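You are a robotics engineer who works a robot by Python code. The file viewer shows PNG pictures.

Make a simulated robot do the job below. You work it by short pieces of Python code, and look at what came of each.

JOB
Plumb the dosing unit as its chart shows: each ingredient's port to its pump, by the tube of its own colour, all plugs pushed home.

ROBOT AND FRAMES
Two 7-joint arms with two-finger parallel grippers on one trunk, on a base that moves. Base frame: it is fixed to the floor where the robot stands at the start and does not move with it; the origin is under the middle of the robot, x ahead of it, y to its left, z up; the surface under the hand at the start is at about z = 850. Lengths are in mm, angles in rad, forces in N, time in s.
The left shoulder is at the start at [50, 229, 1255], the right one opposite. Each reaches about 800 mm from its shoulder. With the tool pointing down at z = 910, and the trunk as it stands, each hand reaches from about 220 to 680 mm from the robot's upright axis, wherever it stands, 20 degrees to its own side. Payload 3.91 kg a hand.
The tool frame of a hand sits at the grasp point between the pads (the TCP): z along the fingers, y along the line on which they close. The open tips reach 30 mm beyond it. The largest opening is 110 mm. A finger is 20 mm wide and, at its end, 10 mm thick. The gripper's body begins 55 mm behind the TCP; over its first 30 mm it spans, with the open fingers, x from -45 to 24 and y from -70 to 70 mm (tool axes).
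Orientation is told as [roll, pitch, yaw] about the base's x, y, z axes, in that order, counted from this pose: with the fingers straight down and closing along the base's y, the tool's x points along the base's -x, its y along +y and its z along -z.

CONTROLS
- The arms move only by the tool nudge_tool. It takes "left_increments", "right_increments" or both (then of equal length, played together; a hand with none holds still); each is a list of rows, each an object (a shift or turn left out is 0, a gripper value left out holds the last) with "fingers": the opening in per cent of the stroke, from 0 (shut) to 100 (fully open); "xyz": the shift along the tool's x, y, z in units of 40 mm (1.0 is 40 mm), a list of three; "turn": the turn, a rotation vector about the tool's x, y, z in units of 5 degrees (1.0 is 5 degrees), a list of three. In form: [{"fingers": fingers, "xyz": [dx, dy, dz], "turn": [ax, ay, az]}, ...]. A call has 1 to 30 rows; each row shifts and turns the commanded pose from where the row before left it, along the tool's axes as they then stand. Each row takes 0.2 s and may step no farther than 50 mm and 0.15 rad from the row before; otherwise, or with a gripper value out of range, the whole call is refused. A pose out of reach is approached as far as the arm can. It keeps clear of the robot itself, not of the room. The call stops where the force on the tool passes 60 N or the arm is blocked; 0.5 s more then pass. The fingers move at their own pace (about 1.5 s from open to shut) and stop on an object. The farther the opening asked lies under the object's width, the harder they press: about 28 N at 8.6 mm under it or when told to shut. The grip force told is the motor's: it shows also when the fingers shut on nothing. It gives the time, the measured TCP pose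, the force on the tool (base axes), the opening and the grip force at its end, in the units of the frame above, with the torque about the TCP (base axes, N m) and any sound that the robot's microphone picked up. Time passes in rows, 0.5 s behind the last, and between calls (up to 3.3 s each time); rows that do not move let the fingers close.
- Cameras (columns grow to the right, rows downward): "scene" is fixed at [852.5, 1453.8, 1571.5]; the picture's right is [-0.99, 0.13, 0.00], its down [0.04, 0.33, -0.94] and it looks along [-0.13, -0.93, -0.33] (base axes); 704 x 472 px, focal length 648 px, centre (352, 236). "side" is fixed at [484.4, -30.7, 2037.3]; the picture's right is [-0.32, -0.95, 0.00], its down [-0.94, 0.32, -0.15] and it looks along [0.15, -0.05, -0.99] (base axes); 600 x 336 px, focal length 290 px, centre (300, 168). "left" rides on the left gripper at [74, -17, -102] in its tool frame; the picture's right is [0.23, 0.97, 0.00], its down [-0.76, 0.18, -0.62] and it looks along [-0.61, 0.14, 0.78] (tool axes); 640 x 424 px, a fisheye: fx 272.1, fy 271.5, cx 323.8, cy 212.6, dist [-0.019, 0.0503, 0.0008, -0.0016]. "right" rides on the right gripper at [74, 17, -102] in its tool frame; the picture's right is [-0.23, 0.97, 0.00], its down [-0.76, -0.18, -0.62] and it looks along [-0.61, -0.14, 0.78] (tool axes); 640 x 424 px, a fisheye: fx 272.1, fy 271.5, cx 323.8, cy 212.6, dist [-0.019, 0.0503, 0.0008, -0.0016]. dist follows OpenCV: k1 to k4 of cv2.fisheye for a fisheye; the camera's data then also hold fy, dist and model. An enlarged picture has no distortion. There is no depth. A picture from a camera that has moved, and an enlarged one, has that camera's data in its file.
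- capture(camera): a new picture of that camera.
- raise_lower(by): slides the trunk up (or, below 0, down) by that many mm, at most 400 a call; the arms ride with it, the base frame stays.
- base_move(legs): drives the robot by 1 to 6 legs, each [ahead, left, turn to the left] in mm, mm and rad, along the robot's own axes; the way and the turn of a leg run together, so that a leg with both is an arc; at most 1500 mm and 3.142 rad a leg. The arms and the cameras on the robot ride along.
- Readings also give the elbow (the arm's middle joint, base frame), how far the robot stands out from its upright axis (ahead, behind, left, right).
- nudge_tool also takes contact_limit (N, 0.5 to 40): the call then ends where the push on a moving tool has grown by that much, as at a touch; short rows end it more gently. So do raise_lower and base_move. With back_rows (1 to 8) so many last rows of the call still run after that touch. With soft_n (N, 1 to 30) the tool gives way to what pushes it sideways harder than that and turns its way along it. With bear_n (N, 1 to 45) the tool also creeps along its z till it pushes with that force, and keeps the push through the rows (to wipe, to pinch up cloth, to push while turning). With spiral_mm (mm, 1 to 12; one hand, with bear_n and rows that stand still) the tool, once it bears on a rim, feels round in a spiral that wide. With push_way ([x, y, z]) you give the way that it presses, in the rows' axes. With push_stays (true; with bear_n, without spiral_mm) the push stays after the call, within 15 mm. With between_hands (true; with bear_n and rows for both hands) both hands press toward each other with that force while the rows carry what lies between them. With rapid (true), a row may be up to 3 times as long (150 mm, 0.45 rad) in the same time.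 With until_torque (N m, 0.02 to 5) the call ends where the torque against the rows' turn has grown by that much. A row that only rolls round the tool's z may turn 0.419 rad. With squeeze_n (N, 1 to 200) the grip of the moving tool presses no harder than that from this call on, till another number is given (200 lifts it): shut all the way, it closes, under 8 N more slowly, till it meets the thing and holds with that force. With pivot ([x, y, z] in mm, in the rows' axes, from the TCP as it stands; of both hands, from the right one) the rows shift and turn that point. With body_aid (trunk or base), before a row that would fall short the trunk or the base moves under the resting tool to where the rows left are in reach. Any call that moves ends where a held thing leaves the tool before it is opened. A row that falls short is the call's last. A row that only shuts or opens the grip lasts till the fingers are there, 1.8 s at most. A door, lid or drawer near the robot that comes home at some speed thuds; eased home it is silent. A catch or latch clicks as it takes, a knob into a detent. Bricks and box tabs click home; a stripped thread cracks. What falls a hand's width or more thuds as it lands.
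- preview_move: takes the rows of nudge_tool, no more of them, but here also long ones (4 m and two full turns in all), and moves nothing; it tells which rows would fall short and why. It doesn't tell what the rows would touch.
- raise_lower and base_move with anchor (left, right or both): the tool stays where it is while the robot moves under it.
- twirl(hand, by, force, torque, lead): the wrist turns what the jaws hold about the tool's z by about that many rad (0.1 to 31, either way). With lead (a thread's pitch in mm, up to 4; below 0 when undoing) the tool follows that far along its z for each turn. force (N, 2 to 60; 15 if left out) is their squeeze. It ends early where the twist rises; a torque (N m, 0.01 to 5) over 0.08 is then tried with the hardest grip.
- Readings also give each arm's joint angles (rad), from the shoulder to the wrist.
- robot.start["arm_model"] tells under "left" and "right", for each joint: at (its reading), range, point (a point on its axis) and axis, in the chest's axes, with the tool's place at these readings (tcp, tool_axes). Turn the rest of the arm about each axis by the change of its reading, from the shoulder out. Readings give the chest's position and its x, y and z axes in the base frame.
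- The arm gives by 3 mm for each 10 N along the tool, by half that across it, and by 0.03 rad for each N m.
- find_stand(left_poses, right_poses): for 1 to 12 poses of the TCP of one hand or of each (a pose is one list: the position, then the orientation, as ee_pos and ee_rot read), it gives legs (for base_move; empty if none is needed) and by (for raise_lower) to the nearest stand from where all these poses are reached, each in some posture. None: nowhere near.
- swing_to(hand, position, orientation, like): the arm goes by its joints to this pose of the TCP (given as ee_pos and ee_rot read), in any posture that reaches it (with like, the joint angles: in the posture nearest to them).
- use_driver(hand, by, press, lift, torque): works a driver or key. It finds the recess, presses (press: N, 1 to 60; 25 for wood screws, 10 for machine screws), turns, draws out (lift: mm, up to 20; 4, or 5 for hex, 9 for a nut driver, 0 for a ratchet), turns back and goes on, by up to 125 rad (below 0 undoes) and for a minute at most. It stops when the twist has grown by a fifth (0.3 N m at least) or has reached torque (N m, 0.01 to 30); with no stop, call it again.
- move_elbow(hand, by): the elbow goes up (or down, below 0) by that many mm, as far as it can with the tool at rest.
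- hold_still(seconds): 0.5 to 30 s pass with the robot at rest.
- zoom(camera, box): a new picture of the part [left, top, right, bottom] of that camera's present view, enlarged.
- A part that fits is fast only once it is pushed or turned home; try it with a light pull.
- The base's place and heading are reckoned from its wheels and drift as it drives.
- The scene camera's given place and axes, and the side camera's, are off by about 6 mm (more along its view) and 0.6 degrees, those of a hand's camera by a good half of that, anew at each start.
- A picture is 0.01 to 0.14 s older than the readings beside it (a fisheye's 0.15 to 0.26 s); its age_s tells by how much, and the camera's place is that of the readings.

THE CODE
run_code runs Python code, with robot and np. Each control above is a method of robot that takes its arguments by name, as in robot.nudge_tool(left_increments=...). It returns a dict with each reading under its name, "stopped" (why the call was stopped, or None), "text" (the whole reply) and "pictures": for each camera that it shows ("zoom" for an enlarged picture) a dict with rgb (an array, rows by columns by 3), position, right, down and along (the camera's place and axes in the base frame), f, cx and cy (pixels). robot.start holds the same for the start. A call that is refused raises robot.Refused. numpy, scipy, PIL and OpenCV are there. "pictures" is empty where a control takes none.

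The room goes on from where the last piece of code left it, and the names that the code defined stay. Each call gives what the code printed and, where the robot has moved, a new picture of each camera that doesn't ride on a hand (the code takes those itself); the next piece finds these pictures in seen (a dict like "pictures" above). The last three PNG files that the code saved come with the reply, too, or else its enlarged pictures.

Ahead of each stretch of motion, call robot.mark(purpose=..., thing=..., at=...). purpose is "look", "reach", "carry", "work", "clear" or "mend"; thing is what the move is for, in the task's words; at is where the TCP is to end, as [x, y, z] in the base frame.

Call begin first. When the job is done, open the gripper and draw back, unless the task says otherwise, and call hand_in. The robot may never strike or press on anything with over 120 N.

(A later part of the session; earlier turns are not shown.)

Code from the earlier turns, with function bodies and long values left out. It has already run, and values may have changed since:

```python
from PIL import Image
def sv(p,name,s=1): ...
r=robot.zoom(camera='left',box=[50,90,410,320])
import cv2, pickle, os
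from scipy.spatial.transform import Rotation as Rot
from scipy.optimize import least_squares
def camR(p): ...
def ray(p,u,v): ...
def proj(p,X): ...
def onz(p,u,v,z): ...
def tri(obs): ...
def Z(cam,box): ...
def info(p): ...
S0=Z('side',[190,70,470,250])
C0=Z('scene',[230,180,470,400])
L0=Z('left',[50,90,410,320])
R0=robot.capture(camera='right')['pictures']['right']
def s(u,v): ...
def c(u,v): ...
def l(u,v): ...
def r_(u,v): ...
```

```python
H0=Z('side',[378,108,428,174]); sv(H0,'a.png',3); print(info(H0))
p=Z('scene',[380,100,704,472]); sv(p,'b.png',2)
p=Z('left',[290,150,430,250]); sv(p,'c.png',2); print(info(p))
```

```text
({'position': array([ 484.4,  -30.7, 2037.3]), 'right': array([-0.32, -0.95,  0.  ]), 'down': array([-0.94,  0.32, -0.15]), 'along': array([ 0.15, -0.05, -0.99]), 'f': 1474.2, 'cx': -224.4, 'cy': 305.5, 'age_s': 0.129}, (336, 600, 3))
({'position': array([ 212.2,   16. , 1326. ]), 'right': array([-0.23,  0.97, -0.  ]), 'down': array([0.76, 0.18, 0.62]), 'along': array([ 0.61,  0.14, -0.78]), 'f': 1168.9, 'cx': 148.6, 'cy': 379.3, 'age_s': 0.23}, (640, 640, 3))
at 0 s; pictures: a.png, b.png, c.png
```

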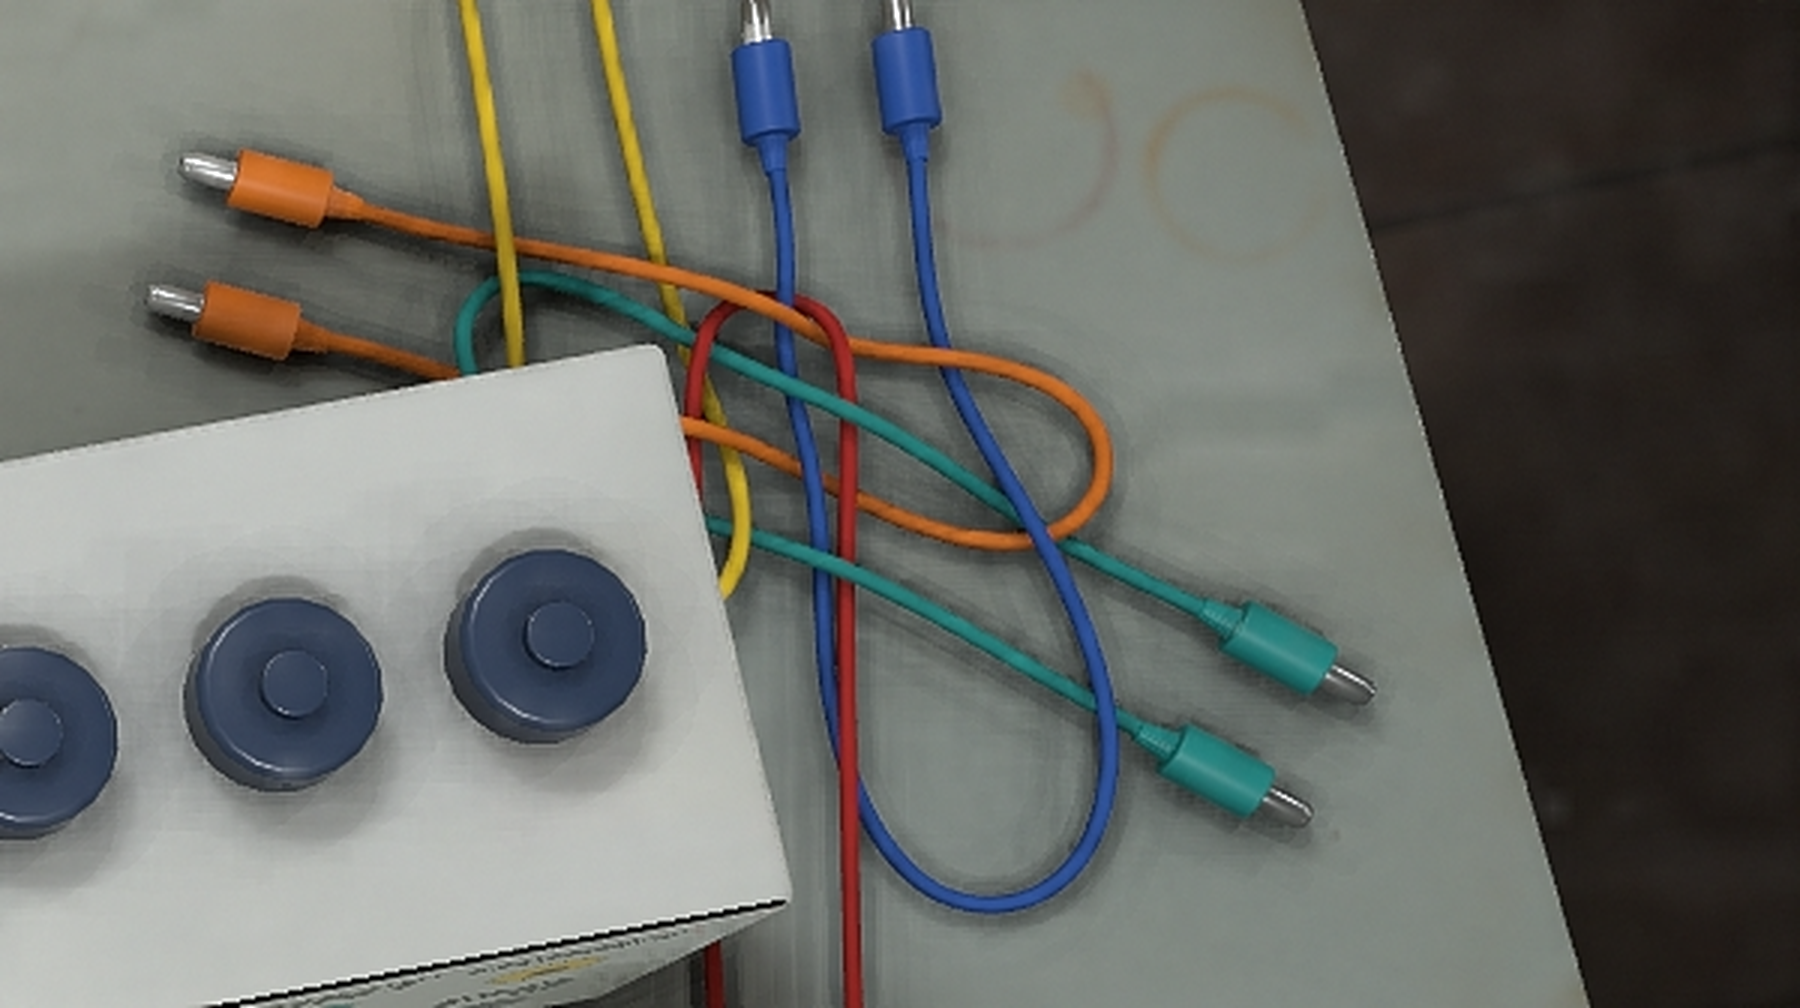

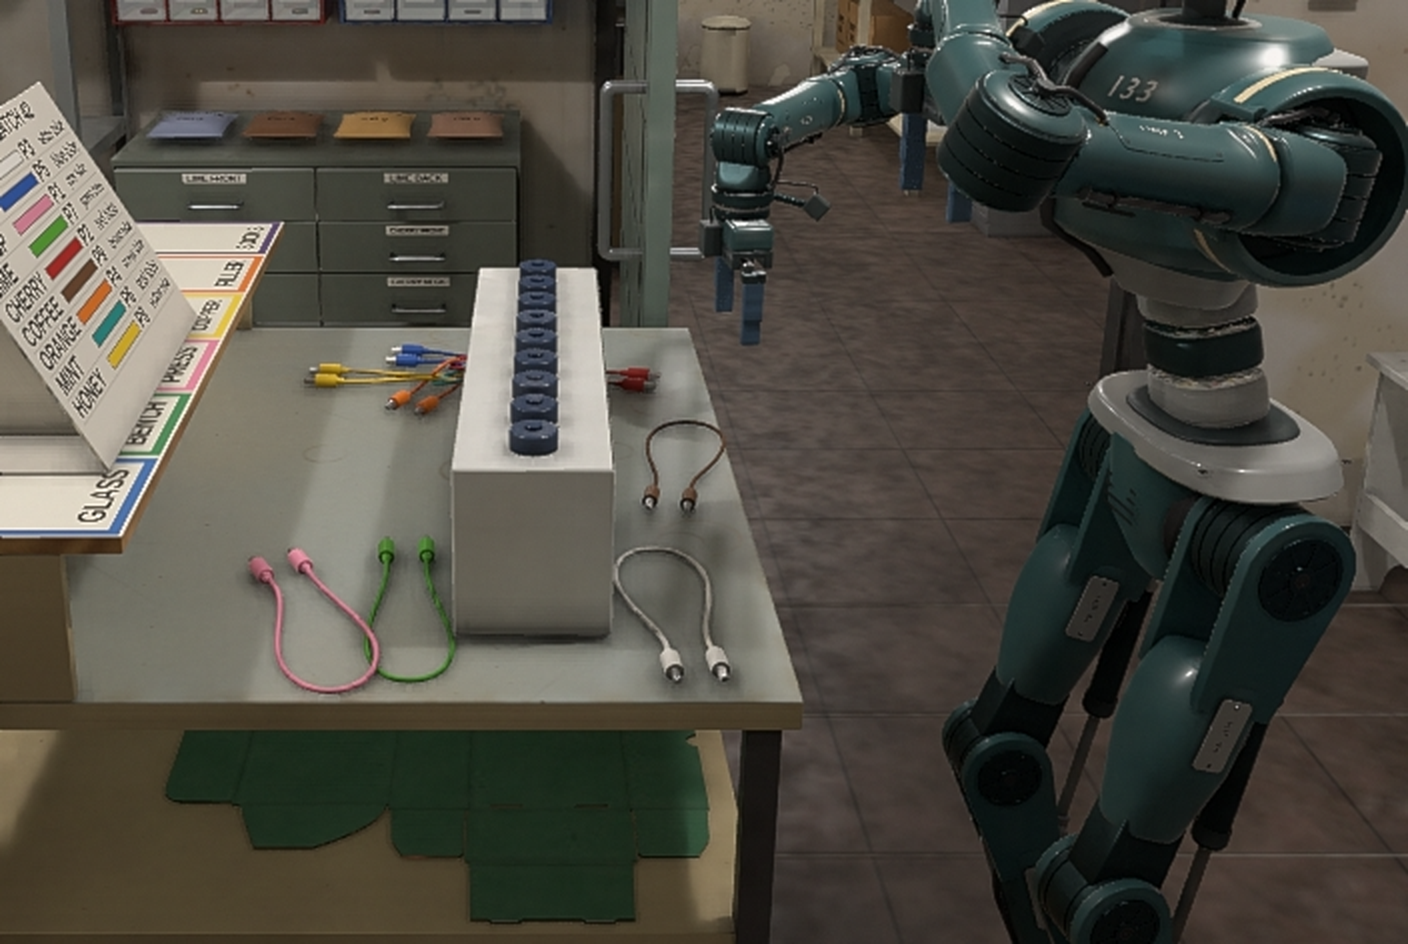

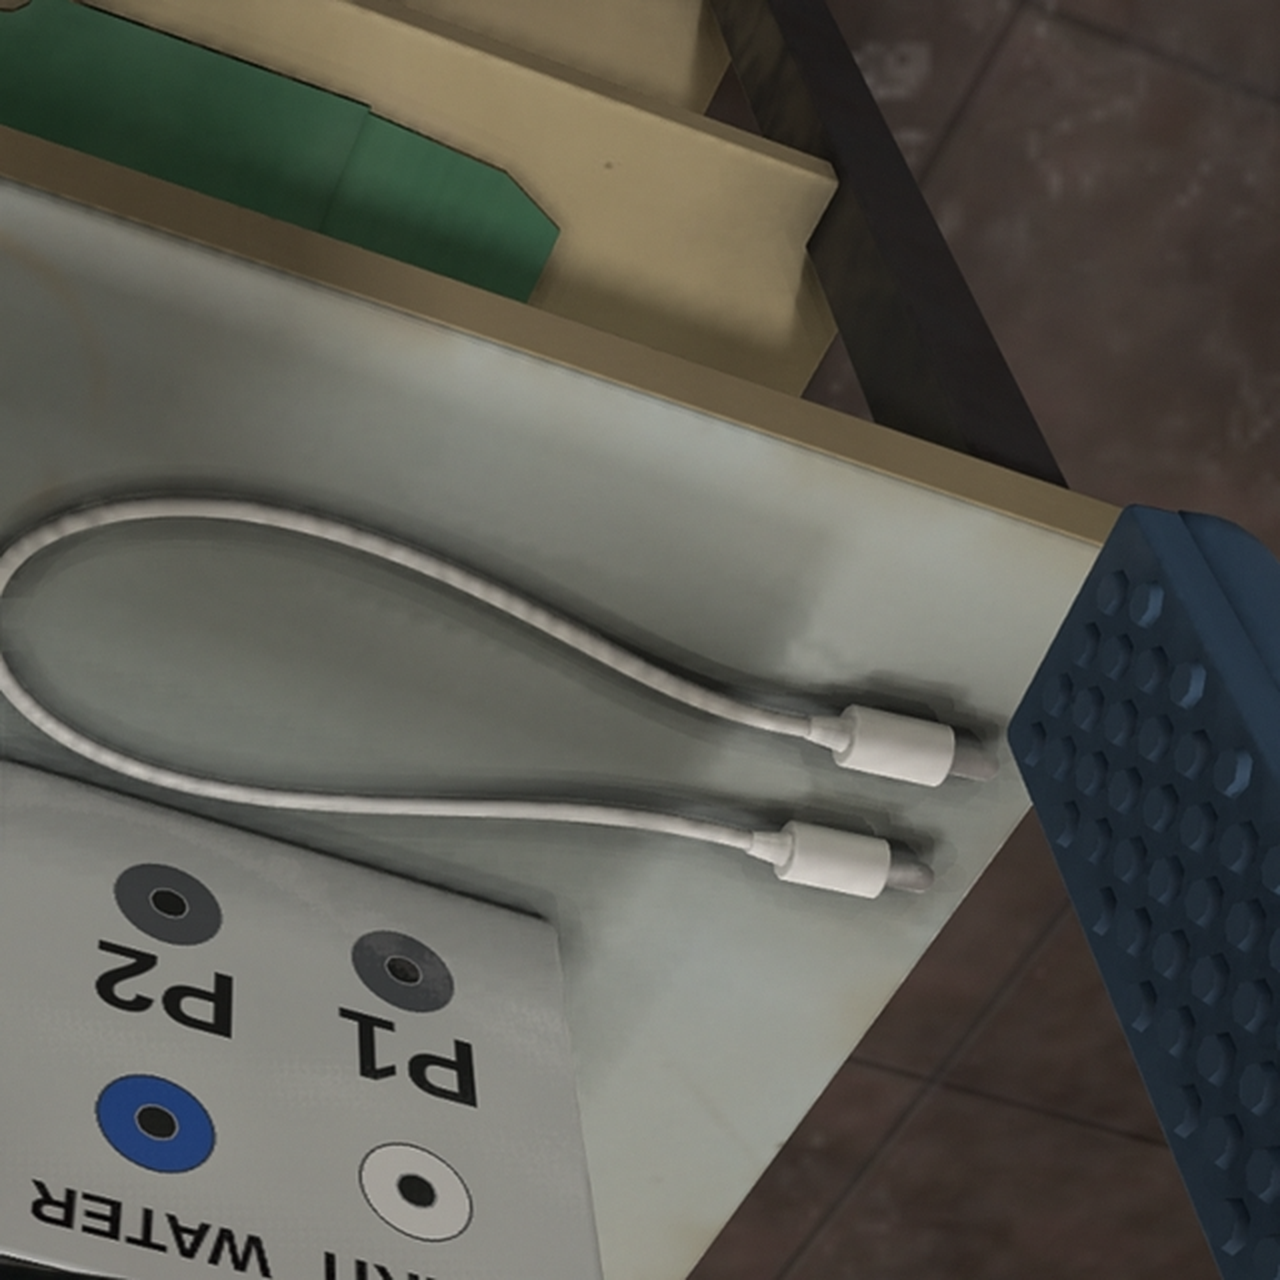

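```python
G0=Z('scene',[400,140,500,240]); sv(G0,'a.png',2); print(info(G0))
G1=Z('side',[350,190,430,250]); sv(G1,'b.png',2); print(info(G1))
G2=Z('left',[0,80,170,250]); sv(G2,'c.png',1.6); print(info(G2))
def RT(rot):
    return Rot.from_euler('xyz',rot).as_matrix()@np.diag([-1.,1,-1])
Pr=np.array(robot.start['right_ee_pos']);Rr=RT(robot.start['right_ee_rot'])
for g in (G0,G1): print(proj(g,[Pr,Pr+Rr@[0,55,30],Pr+Rr@[0,-55,30],Pr+Rr@[74,17,-102],Pr+Rr@[0,0,-190]])*2)
pts=[(545,482),(570,480),(600,475),(630,467),(660,461),(690,460),(715,465),(735,480),(743,500),(738,520),(720,535),(690,540),(660,538),(630,532),(600,526),(570,521),(547,520)]
P=np.array([onz(*s(*q),853) for q in pts]); print('tube len',np.linalg.norm(np.diff(P,axis=0),axis=1).sum())
```

```text
({'position': array([ 852.5, 1453.8, 1571.5]), 'right': array([-0.99,  0.13,  0.  ]), 'down': array([ 0.04,  0.33, -0.94]), 'along': array([-0.13, -0.93, -0.33]), 'f': 3060.5, 'cx': -110.6, 'cy': 453.1, 'age_s': 0.11}, (472, 704, 3))
({'position': array([ 484.4,  -30.7, 2037.3]), 'right': array([-0.32, -0.95,  0.  ]), 'down': array([-0.94,  0.32, -0.15]), 'along': array([ 0.15, -0.05, -0.99]), 'f': 1621.7, 'cx': -204.0, 'cy': -123.2, 'age_s': 0.129}, (336, 600, 3))
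({'position': array([ 212.2,   16. , 1326. ]), 'right': array([-0.23,  0.97, -0.  ]), 'down': array([0.76, 0.18, 0.62]), 'along': array([ 0.61,  0.14, -0.78]), 'f': 149.2, 'cx': 319.8, 'cy': 319.8, 'age_s': 0.23}, (640, 640, 3))
[[538.83 723.96]
 [580.15 874.07]
 [491.87 761.67]
 [806.58 408.39]
 [565.29 115.37]]
[[491.46 308.61]
 [307.39 362.03]
 [624.25 252.59]
 [628.64 587.25]
 [692.91 320.13]]
tube len 476.1326933161273
at 0 s; pictures: a.png, b.png, c.png
```

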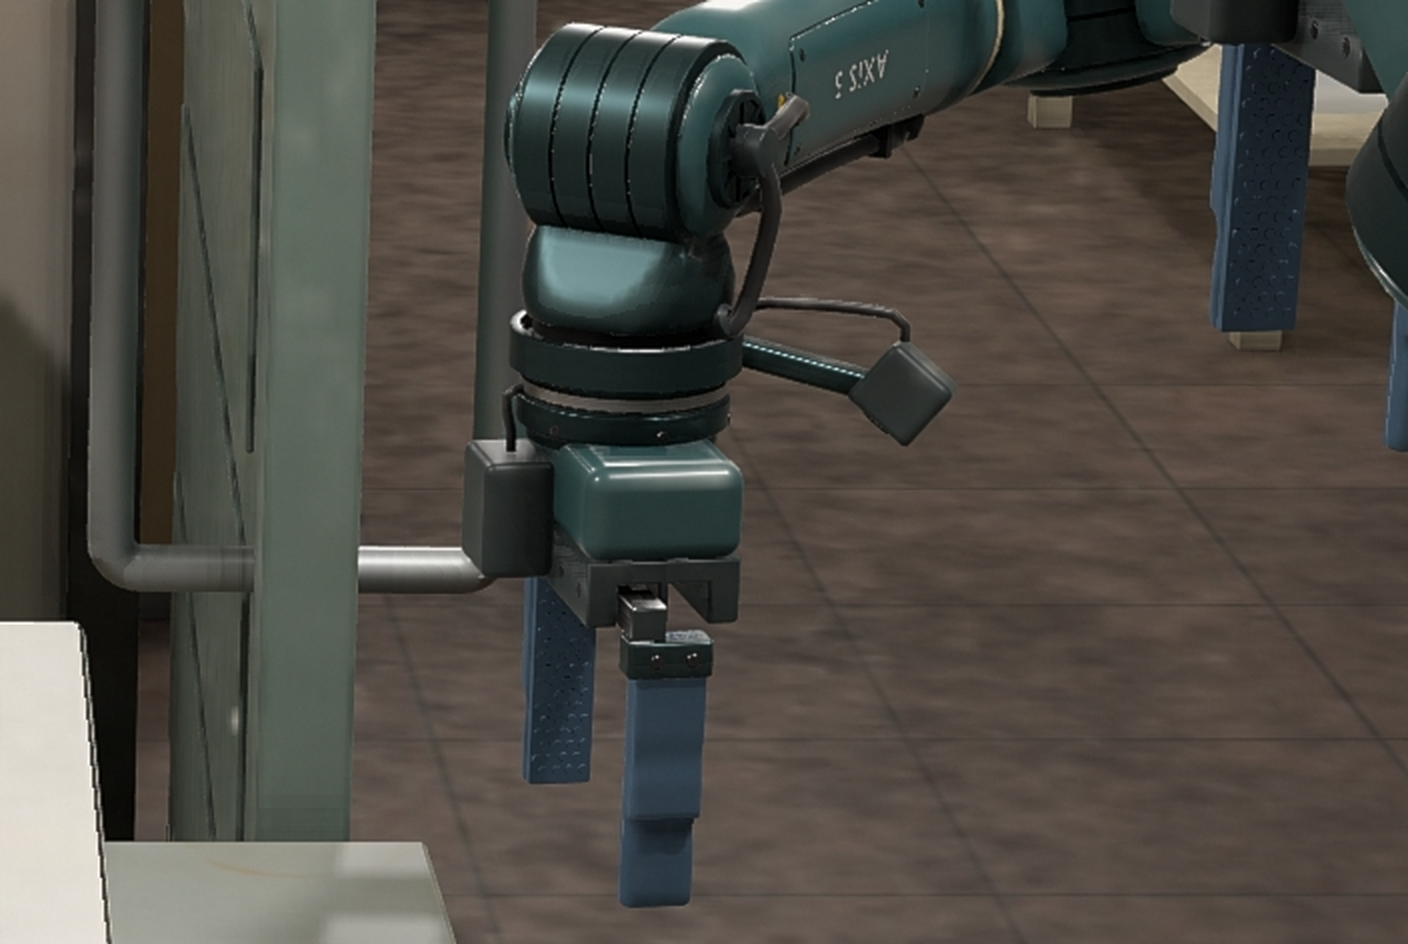

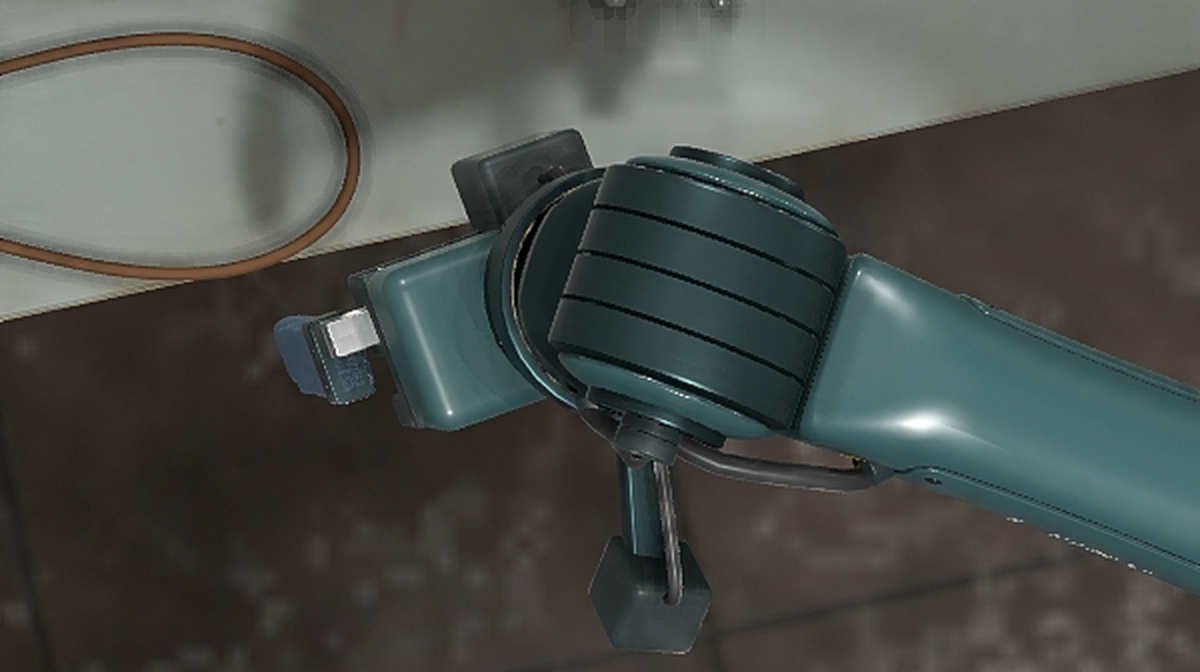

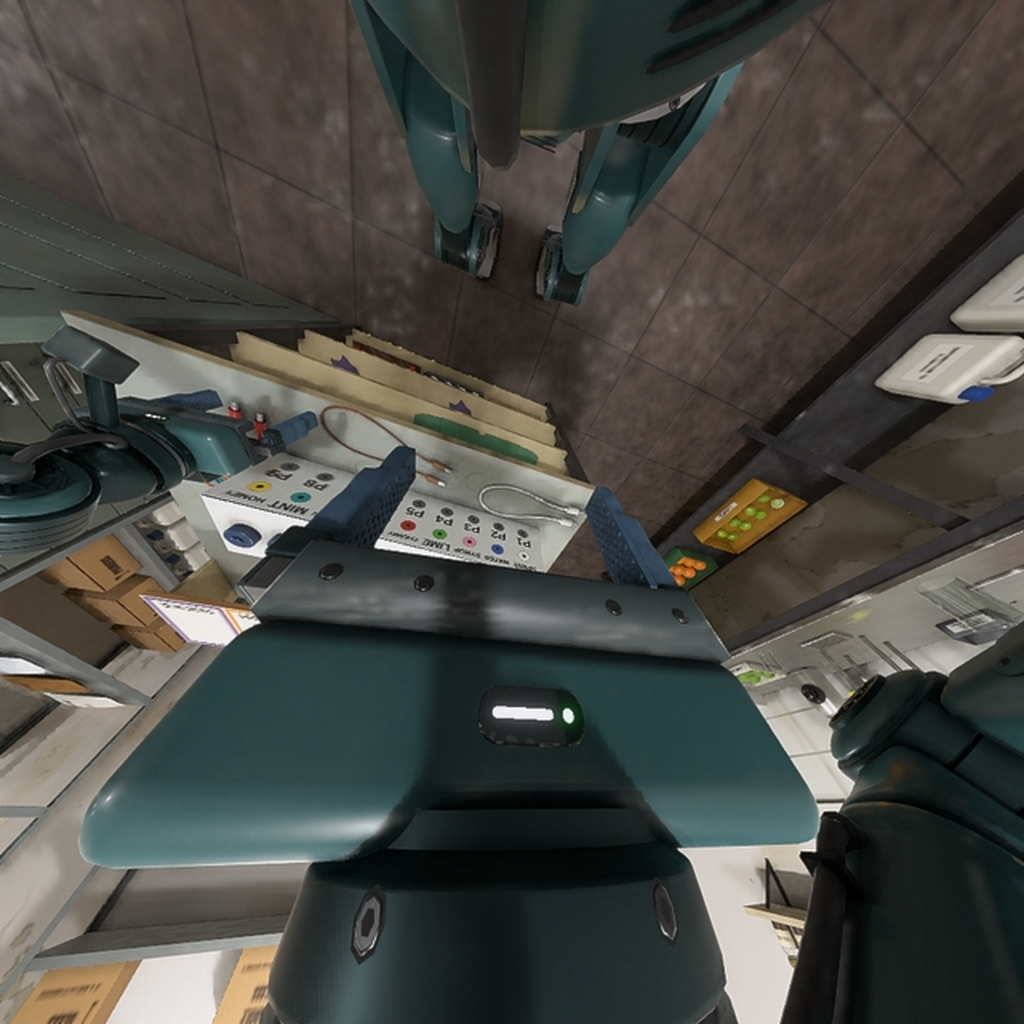

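```python
import scipy.ndimage as ndi
U=dict(x=604.,y=136.,yaw=np.radians(-8.0),pitch=63.1,z0=892.,z1=965.)
def un(U_=None):
    U_=U_ or U; a=U_['yaw']; return np.array([np.cos(a),np.sin(a),0]),np.array([-np.sin(a),np.cos(a),0])
EZ=np.array([0,0,1.])
def sock(row,col,U_=None):
    U_=U_ or U; n,t=un(U_); return np.array([U_['x'],U_['y'],U_['z1'] if row else U_['z0']])-t*U_['pitch']*(col-1)
def W(u,v,z):
    n,t=un(); return np.array([U['x'],U['y'],0])+u*n+v*t+z*EZ
def UV(X):
    n,t=un(); d=np.array(X)-[U['x'],U['y'],0]; return np.stack([d@n,d@t,d[...,2]],-1)
def patch(p,X,e1,e2,half,res):
    g=np.arange(-half,half+1e-6,1/res); a,b=np.meshgrid(g,g)
    pts=X+a[...,None]*e1+b[...,None]*e2
    uv=proj(p,pts.reshape(-1,3)).reshape(a.shape+(2,)).astype(np.float32)-PIX0
    return cv2.remap(p['rgb'].astype(np.uint8),uv[...,0],uv[...,1],cv2.INTER_CUBIC),g
PIX0=np.float32(0.5)
def zoom_at(cam,base,Xs,pad=12,minw=0):
    uv=proj(base,Xs); lo=uv.min(0)-pad; hi=uv.max(0)+pad
    c_=(lo+hi)/2; h=np.maximum((hi-lo)/2,minw/2); lo=c_-h; hi=c_+h
    H,Wd=base['rgb'].shape[:2]
    return Z(cam,[max(0,lo[0]),max(0,lo[1]),min(Wd,hi[0]),min(H,hi[1])])
Lb=robot.capture(camera='left')['pictures']['left']; Rb=robot.capture(camera='right')['pictures']['right']
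n,t=un()
tiles=[]
for cam,b,lst in [('left',Lb,[(0,1),(1,1),(0,3),(1,3),(0,5),(1,5),(0,8),(1,9)]),('right',Rb,[(0,1),(1,2),(0,3),(1,3),(1,4),(0,8),(0,9),(0,2)])]:
    row=[]
    for k in lst:
        z=zoom_at(cam,b,sock(*k),minw=70); im,g=patch(z,sock(*k),-t,-EZ,22,4); row.append(im)
    tiles.append(np.hstack(row)); print(info(z))
Image.fromarray(np.vstack(tiles)).save('a.png')
```

```text
({'position': array([ 212.2,   16. , 1326. ]), 'right': array([-0.23,  0.97, -0.  ]), 'down': array([0.76, 0.18, 0.62]), 'along': array([ 0.61,  0.14, -0.78]), 'f': 1192.7, 'cx': 1614.8, 'cy': 475.4, 'age_s': 0.23}, (640, 640, 3))
({'position': array([ 306.8, -277.6, 1101. ]), 'right': array([0.23, 0.97, 0.  ]), 'down': array([ 0.76, -0.18,  0.62]), 'along': array([ 0.61, -0.14, -0.78]), 'f': 907.6, 'cx': -1007.6, 'cy': 223.4, 'age_s': 0.246}, (640, 640, 3))
at 0 s; pictures: a.png
```

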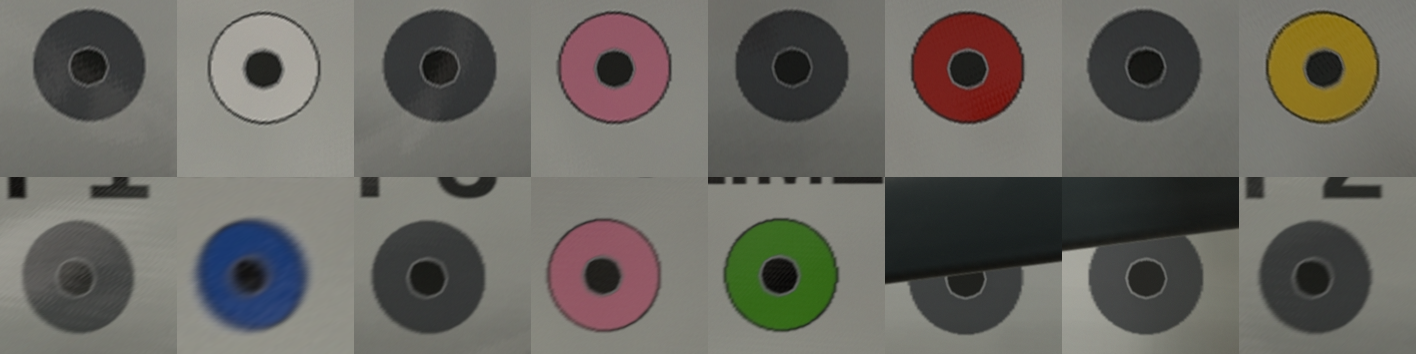

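```python
def fit_ring(p,X,R=14.0,search=9,res=5):
    n,t=un(); half=R+search+3
    im,g=patch(p,X,-t,-EZ,half,res); f=cv2.GaussianBlur(im.astype(np.float32),(0,0),1.2)
    gx=np.stack([cv2.Sobel(f[...,i],cv2.CV_32F,1,0,ksize=3) for i in range(3)],-1)/8
    gy=np.stack([cv2.Sobel(f[...,i],cv2.CV_32F,0,1,ksize=3) for i in range(3)],-1)/8
    ang=np.linspace(0,2*np.pi,72,endpoint=False); ca,sa=np.cos(ang),np.sin(ang)
    gray=f.mean(-1)
    S=np.zeros(gray.shape,np.float32)
    for a,b in zip(ca,sa):
        d=np.clip((gx*a+gy*b).mean(-1),0,3)/3 - 0.7*np.clip(np.abs((-gx*b+gy*a).mean(-1)),0,3)/3
        M=np.float32([[1,0,-a*R*res],[0,1,-b*R*res]]); S+=cv2.warpAffine(d.astype(np.float32),M,d.shape[::-1])
    A,B=np.meshgrid(g,g); S[np.hypot(A,B)>search]=-99
    i,j=np.unravel_index(np.argmax(cv2.GaussianBlur(S,(0,0),1)),S.shape); c0=np.array([g[j],g[i]])
    rr=np.arange(-1.2,1.21,0.1)+R; pts=[]
    for a,b in zip(ca,sa):
        xs=(c0[0]+rr*a+half)*res; ys=(c0[1]+rr*b+half)*res
        d=ndi.map_coordinates(gx.mean(-1),[ys,xs],order=1)*a+ndi.map_coordinates(gy.mean(-1),[ys,xs],order=1)*b
        k=np.argmax(d)
        if d[k]>1.2 and 1<k<len(rr)-2:
            w=np.clip(d-0.6*d[k],0,None); r0=(w*rr).sum()/w.sum(); pts.append(c0+r0*np.array([a,b]))
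    pts=np.array(pts)
    if len(pts)<20: return None
    sol=least_squares(lambda q:np.r_[np.hypot(*(pts-q[:2]).T)-q[2],(q[2]-R)*1.0],[*c0,R],loss='cauchy',f_scale=0.12)
    inl=(np.abs(np.hypot(*(pts-sol.x[:2]).T)-sol.x[2])<0.3).sum()
    Xc=X-t*sol.x[0]-EZ*sol.x[1]
    return dict(X=Xc,off=sol.x[:2],R=sol.x[2],n=int(inl),im=im)
OBS=[]; SHOTS=[]
def new_shot(cam,p,stand=0):
    SHOTS.append(dict(cam=cam,pos=np.array(p['position'],float),R=camR(p),stand=stand)); return len(SHOTS)-1
def add_obs(si,key,X,sig=0.15):
    sh=SHOTS[si]; d=(X-sh['pos'])@sh['R']; OBS.append(dict(shot=si,key=key,d=d/np.linalg.norm(d),sig=sig))
for cam,b,lst in [('left',Lb,[(r,c_) for r in (0,1) for c_ in (1,2,3,4,5,8,9)]),('right',Rb,[(0,1),(0,2),(1,2),(0,3),(1,3),(1,4),(0,9)])]:
    si=new_shot(cam,b)
    for k in lst:
        z=zoom_at(cam,b,sock(*k),minw=70); f=fit_ring(z,sock(*k))
        print(cam,k,None if f is None else (f['off'],round(f['R'],2),f['n']))
        if f and f['n']>30: add_obs(si,k,f['X'],0.25)
Cb=robot.start['pictures']['scene']; Sb=robot.start['pictures']['side']
p=Z('scene',[380,100,704,472])
for nm,(u,v),y in [('rknee',(945,730),-110),('lknee',(1040,880),110),('hip',(1090,400),-60),('thigh',(1005,630),-110)]:
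    o,d=ray(p,u/2,v/2); print(nm,o+d*(y-o[1])/d[1])
o,d=ray(p,735/2,900/2); print('shelf',o+d*(230-o[1])/d[1])
o,d=ray(p,670/2,320/2); print('door',o+d*(-700-o[1])/d[1], onz(Sb,452,182,850), onz(Sb,600,158,2000),onz(Sb,455,183,1000))
```

```text
left (0, 1) (array([ 0.19, -5.77]), np.float64(13.93), 72)
left (0, 2) (array([-0.26, -5.75]), np.float64(13.95), 72)
left (0, 3) (array([-0.67, -5.64]), np.float64(14.03), 72)
left (0, 4) (array([-0.91, -5.61]), np.float64(14.03), 69)
left (0, 5) (array([-1.13, -5.63]), np.float64(14.05), 72)
left (0, 8) (array([-1.52, -5.72]), np.float64(14.02), 72)
left (0, 9) (array([-1.25, -5.63]), np.float64(14.02), 72)
left (1, 1) (array([-0.34, -5.07]), np.float64(14.17), 72)
left (1, 2) (array([-0.71, -5.13]), np.float64(14.04), 72)
left (1, 3) (array([-1.21, -5.2 ]), np.float64(14.22), 72)
left (1, 4) (array([-1.31, -5.16]), np.float64(14.14), 70)
left (1, 5) (array([-1.45, -5.19]), np.float64(14.13), 72)
left (1, 8) (array([-1.64, -5.36]), np.float64(14.13), 72)
left (1, 9) (array([-1.2 , -5.29]), np.float64(14.21), 72)
right (0, 1) (array([-2.57,  2.84]), np.float64(13.96), 72)
right (0, 2) (array([-3.07,  2.91]), np.float64(13.99), 72)
right (1, 2) (array([-3.38,  2.45]), np.float64(13.99), 70)
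right (0, 3) (array([-3.47,  2.9 ]), np.float64(14.12), 72)
right (1, 3) (array([-3.88,  2.45]), np.float64(14.34), 72)
right (1, 4) (array([-3.89,  2.36]), np.float64(14.25), 72)
right (0, 9) (array([-1.12,  2.96]), np.float64(14.26), 52)
rknee [ 138.35 -110.    521.62]
lknee [118.34 110.   478.71]
hip [ 37.55 -60.   944.52]
thigh [  78.67 -110.    647.52]
shelf [481.04 230.   584.78]
door [ 338.55 -700.    834.47] [ 403.69 -664.22  850.  ] [ 478.56  -70.23 2000.  ] [ 407.11 -592.97 1000.  ]
at 0 s; pictures: 058_zoom.png, 059_zoom.png, 060_zoom.png
```

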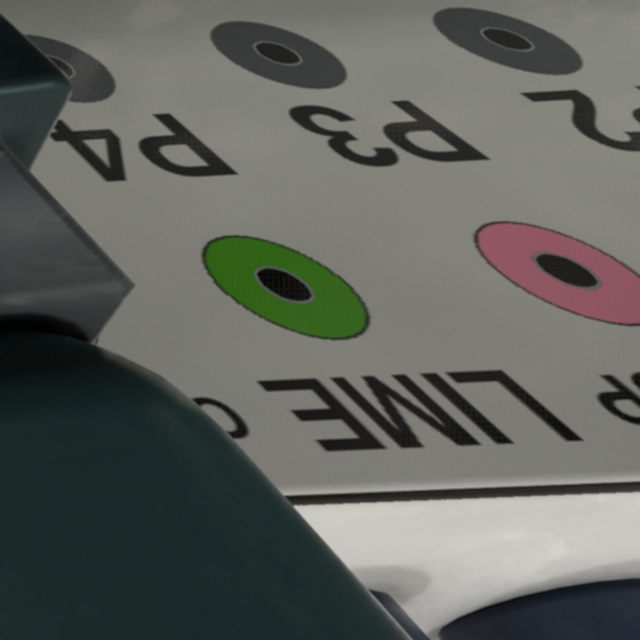

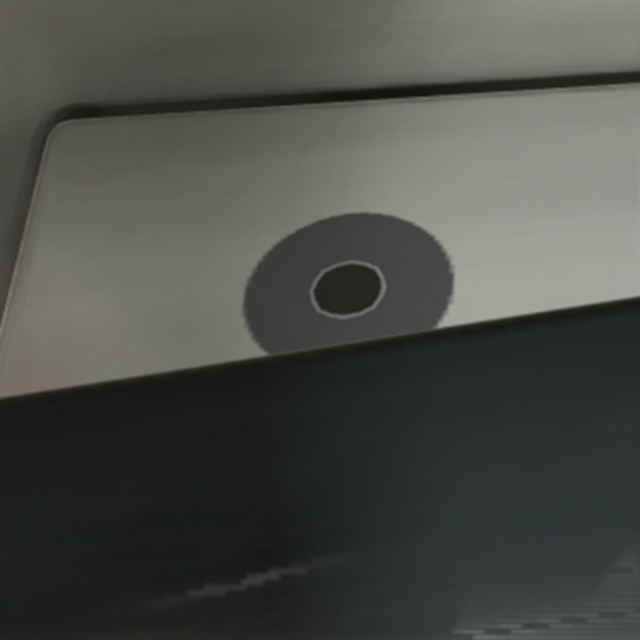

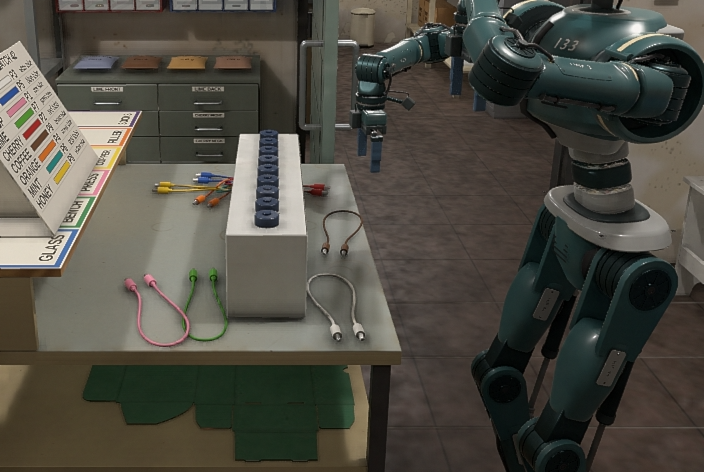

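```python
def add_px(si,key,p,u,v,sig):
    o,d=ray(p,u,v); OBS.append(dict(shot=si,key=key,d=d@SHOTS[si]['R'],sig=sig))
sS=new_shot('side',S0); sC=new_shot('scene',C0); sL=0; sR=1
FREE={}
def feat(name,*obs):
    for si,o in obs: add_px(si,name,*o,1.2)
    FREE[name]=tri([o for _,o in obs])[0]
feat('topFL',(sS,s(233,474)),(sC,c(879,452)))
feat('topBL',(sS,s(213,336)),(sC,c(607,452)))
feat('topFR',(sS,s(844,362)),(sC,c(851,111)),(sL,l(212,626)))
feat('topBR',(sS,s(813,226)),(sC,c(652,111)))
feat('tabFL',(sS,s(198,643)),(sC,c(1200,845)))
feat('tabFR',(sS,s(1059,461)),(sC,c(1006,212)),(sR,r_(112,259)))
feat('pbrownA',(sS,s(531,482)),(sC,c(943,494)),(sL,l(836,586)),(sR,r_(757,291)))
feat('pbrownB',(sS,s(531,520)),(sC,c(1007,498)),(sL,l(854,549)),(sR,r_(776,251)))
feat('pwhiteA',(sS,s(219,540)),(sC,c(977,774)),(sL,l(1200,700)))
feat('pwhiteB',(sS,s(229,574)),(sC,c(1055,771)),(sL,l(1216,669)))
for nm,a,b in [('ppinkA',s(318,181),c(282,619)),('ppinkB',s(339,207),c(350,603)),('pgreenA',s(372,272),c(496,585)),
  ('pyelA',s(756,97),c(393,300)),('pyelB',s(790,92),c(400,282)),('pblueA',s(839,164),c(528,266)),('pblueB',s(874,161),c(539,249)),('porA',s(722,187),c(517,330)),('porB',s(714,219),c(566,340)),('predA',s(828,421),c(911,307)),('predB',s(863,421),c(922,290))]:
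    feat(nm,(sS,a),(sC,b))
# fingertips of the right hand (known places)
FIX={'ftL':Pr+Rr@[0,65,30],'ftR':Pr+Rr@[0,-55,30]}
add_px(sC,'ftL',G0,655/2,906/2,1.0); add_px(sC,'ftR',G0,558/2,782/2,1.0)
FIX['ftLs']=Pr+Rr@[0,65,15]; add_px(sS,'ftLs',G1,283/2,357/2,2.0)
CAMS=['left','right','side','scene']
STANDS={0:dict(U)}
CAL={k:np.zeros(6) for k in CAMS}; TZ=[850.]
def BA(verbose=True,free_shots=True):
    fn=list(FREE); st=list(STANDS); hs=[i for i,sh in enumerate(SHOTS) if sh['cam'] in('left','right')]
    x0=np.r_[np.concatenate([CAL[k] for k in CAMS]),U['pitch'],U['z0'],U['z1'],TZ[0],np.concatenate([[STANDS[k]['x'],STANDS[k]['y'],STANDS[k]['yaw']*1000] for k in st]),np.concatenate([FREE[k] for k in fn]),np.concatenate([SHOTS[i].get('e',np.zeros(6)) for i in hs])]
    o1=28;o2=o1+3*len(st);o3=o2+3*len(fn)
    shi=np.array([o['shot'] for o in OBS]); D=np.array([o['d'] for o in OBS]); sg=np.array([o['sig'] for o in OBS])
    def f(x):
        cal={k:x[6*i:6*i+6] for i,k in enumerate(CAMS)}
        us={k:dict(x=x[o1+3*i],y=x[o1+3*i+1],yaw=x[o1+3*i+2]/1000,pitch=x[24],z0=x[25],z1=x[26]) for i,k in enumerate(st)}
        fr={k:x[o2+3*i:o2+3*i+3] for i,k in enumerate(fn)}
        E=np.array([cal[sh['cam']] for sh in SHOTS]); e=x[o3:].reshape(-1,6); E[hs]+=e
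        R0s=np.array([sh['R'] for sh in SHOTS]); Ps=np.array([sh['pos'] for sh in SHOTS])+np.einsum('nij,nj->ni',R0s,E[:,:3]); Rs=R0s@Rot.from_rotvec(E[:,3:]/1000).as_matrix()
        X=np.array([sock(*o['key'],us[SHOTS[o['shot']]['stand']]) if isinstance(o['key'],tuple) else (fr[o['key']] if o['key'] in fr else FIX[o['key']]) for o in OBS])
        cc=np.einsum('ni,nij->nj',X-Ps[shi],Rs[shi]); res=[(np.cross(cc,D)/sg[:,None]).ravel()]
        for k in CAMS:
            a,b=(2.5,5.) if k in('left','right') else (6.,9.)
            res+= [cal[k][:3]/a,cal[k][3:]/b]
        res+=[(e[:,:3]/0.7).ravel(),(e[:,3:]/1.5).ravel(),[(x[27]-850)/3.]]
        u0=us[0]; n_,t_=un(u0); O=np.array([u0['x'],u0['y'],0])
        for k in fn:
            if k.startswith('p'): res.append([(fr[k][2]-x[27]-9)/0.7])
            if k.startswith('tab'): res.append([(fr[k][2]-x[27])/0.7])
        res.append([(fr['topFL']-O)@n_/0.7,(fr['topFR']-O)@n_/0.7,((fr['topFL']+fr['topFR'])/2-O)@t_+4*x[24],fr['topFL'][2]-fr['topFR'][2],fr['topBL'][2]-fr['topFR'][2],fr['topBR'][2]-fr['topFR'][2]])
        return np.concatenate([np.ravel(r) for r in res])
    sol=least_squares(f,x0,loss='soft_l1',f_scale=2.0); x=sol.x
    cov=np.linalg.pinv(sol.jac.T@sol.jac); sd=np.sqrt(np.diag(cov))
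    for i,k in enumerate(CAMS): CAL[k]=x[6*i:6*i+6].copy()
    TZ[0]=x[27]
    for i,k in enumerate(st): STANDS[k].update(x=x[o1+3*i],y=x[o1+3*i+1],yaw=x[o1+3*i+2]/1000,pitch=x[24],z0=x[25],z1=x[26])
    for i,k in enumerate(fn): FREE[k]=x[o2+3*i:o2+3*i+3].copy()
    for j,i in enumerate(hs): SHOTS[i]['e']=x[o3+6*j:o3+6*j+6].copy()
    U.update(STANDS[CUR[0]])
    if verbose:
        for i,k in enumerate(CAMS): print(k,CAL[k],'sd',sd[6*i:6*i+6])
        i=st.index(CUR[0]); print('U',{k:round(float(v),4) for k,v in U.items()},'table',round(TZ[0],2),'sd',sd[24:28],sd[o1+3*i:o1+3*i+3],'rms',np.sqrt(np.mean(sol.fun**2)))
CUR=[0]
BA()
for k,v in FREE.items(): print(k,v,UV(v))
def fix(p,cam,e=None):
    q=dict(p); R=camR(p); E=CAL[cam]+(0 if e is None else e); q['position']=np.array(p['position'],float)+R@E[:3]; R2=R@Rot.from_rotvec(E[3:]/1000).as_matrix()
    q['right'],q['down'],q['along']=R2.T; return q
Sf=fix(Sb,'side'); Cf=fix(Cb,'scene')
print('handle',tri([(Sf,548,190),(Cf,430,136)]),tri([(Sf,535,146),(Cf,387,136)]),tri([(Sf,492,194),(Cf,430,200)]))
sv(Z('side',[440,110,600,230]),'a.png',1.5); sv(Z('scene',[350,100,470,240]),'b.png',1.5)
```

```text
left [ 1.3  -2.72  0.67  2.71  2.33  5.89] sd [1.66 1.72 1.55 2.62 2.4  2.51]
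right [-0.79 -0.94 -0.41  1.51  2.19  3.77] sd [1.7  1.29 1.21 2.96 2.44 2.44]
side [ 1.29  2.48 -4.6  -2.01 -1.02  5.04] sd [4.18 4.03 3.19 3.5  3.64 2.65]
scene [  0.46  -0.01   3.35   3.42 -10.87  -1.16] sd [4.42 2.66 5.23 1.34 2.32 2.18]
U {'x': 603.8797, 'y': 138.6639, 'yaw': -0.147, 'pitch': 63.2402, 'z0': 890.5532, 'z1': 963.8749} table 848.52 sd [0.23 1.44 1.28 1.18] [1.48 1.81 2.68] rms 0.38717691956825956
topFL [ 610.61  182.99 1010.09] [   0.17   44.83 1010.09]
topBL [ 745.74  162.57 1009.63] [ 136.83   44.43 1009.63]
topFR [ 523.2  -406.37 1010.44] [   0.01 -550.97 1010.44]
topBR [ 660.04 -428.47 1010.38] [ 138.62 -552.8  1010.38]
tabFL [471.13 305.17 848.01] [-155.7   145.27  848.01]
tabFR [ 350.14 -647.99  848.35] [-135.8  -815.33  848.35]
pbrownA [517.35 -91.12 857.64] [ -51.94 -239.98  857.64]
pbrownB [479.51 -78.3  857.74] [ -91.26 -232.84  857.74]
pwhiteA [568.43 248.28 857.93] [-51.12 103.24 857.93]
pwhiteB [529.65 248.92 857.85] [-89.57  98.2  857.85]
ppinkA [918.33  25.96 857.39] [327.56 -65.43 857.39]
ppinkB [880.81  12.44 857.6 ] [292.43 -84.31 857.6 ]
pgreenA [797.12   0.39 857.6 ] [ 211.41 -108.48  857.6 ]
pyelA [ 848.92 -481.45  857.57] [ 333.22 -577.54  857.57]
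pyelB [ 842.5  -520.68  857.44] [ 332.61 -617.29  857.44]
pblueA [ 744.57 -542.21  857.5 ] [ 238.89 -652.93  857.5 ]
pblueB [ 734.27 -581.05  857.47] [ 234.39 -692.85  857.47]
porA [ 761.63 -406.4   857.65] [ 235.88 -516.08  857.65]
porB [ 728.87 -384.19  857.53] [ 200.21 -498.92  857.53]
predA [ 473.69 -420.93  857.27] [ -46.83 -572.63  857.27]
predB [ 459.87 -456.83  857.21] [ -55.24 -610.16  857.21]
handle (array([ 298.39, -770.57, 1152.24]), [0.5, 0.5]) (array([ 441.68, -797.13, 1150.36]), [5.0, 5.0]) (array([ 301.71, -747.98,  924.93]), [6.8, 6.8])
at 0 s; pictures: a.png, b.png
```

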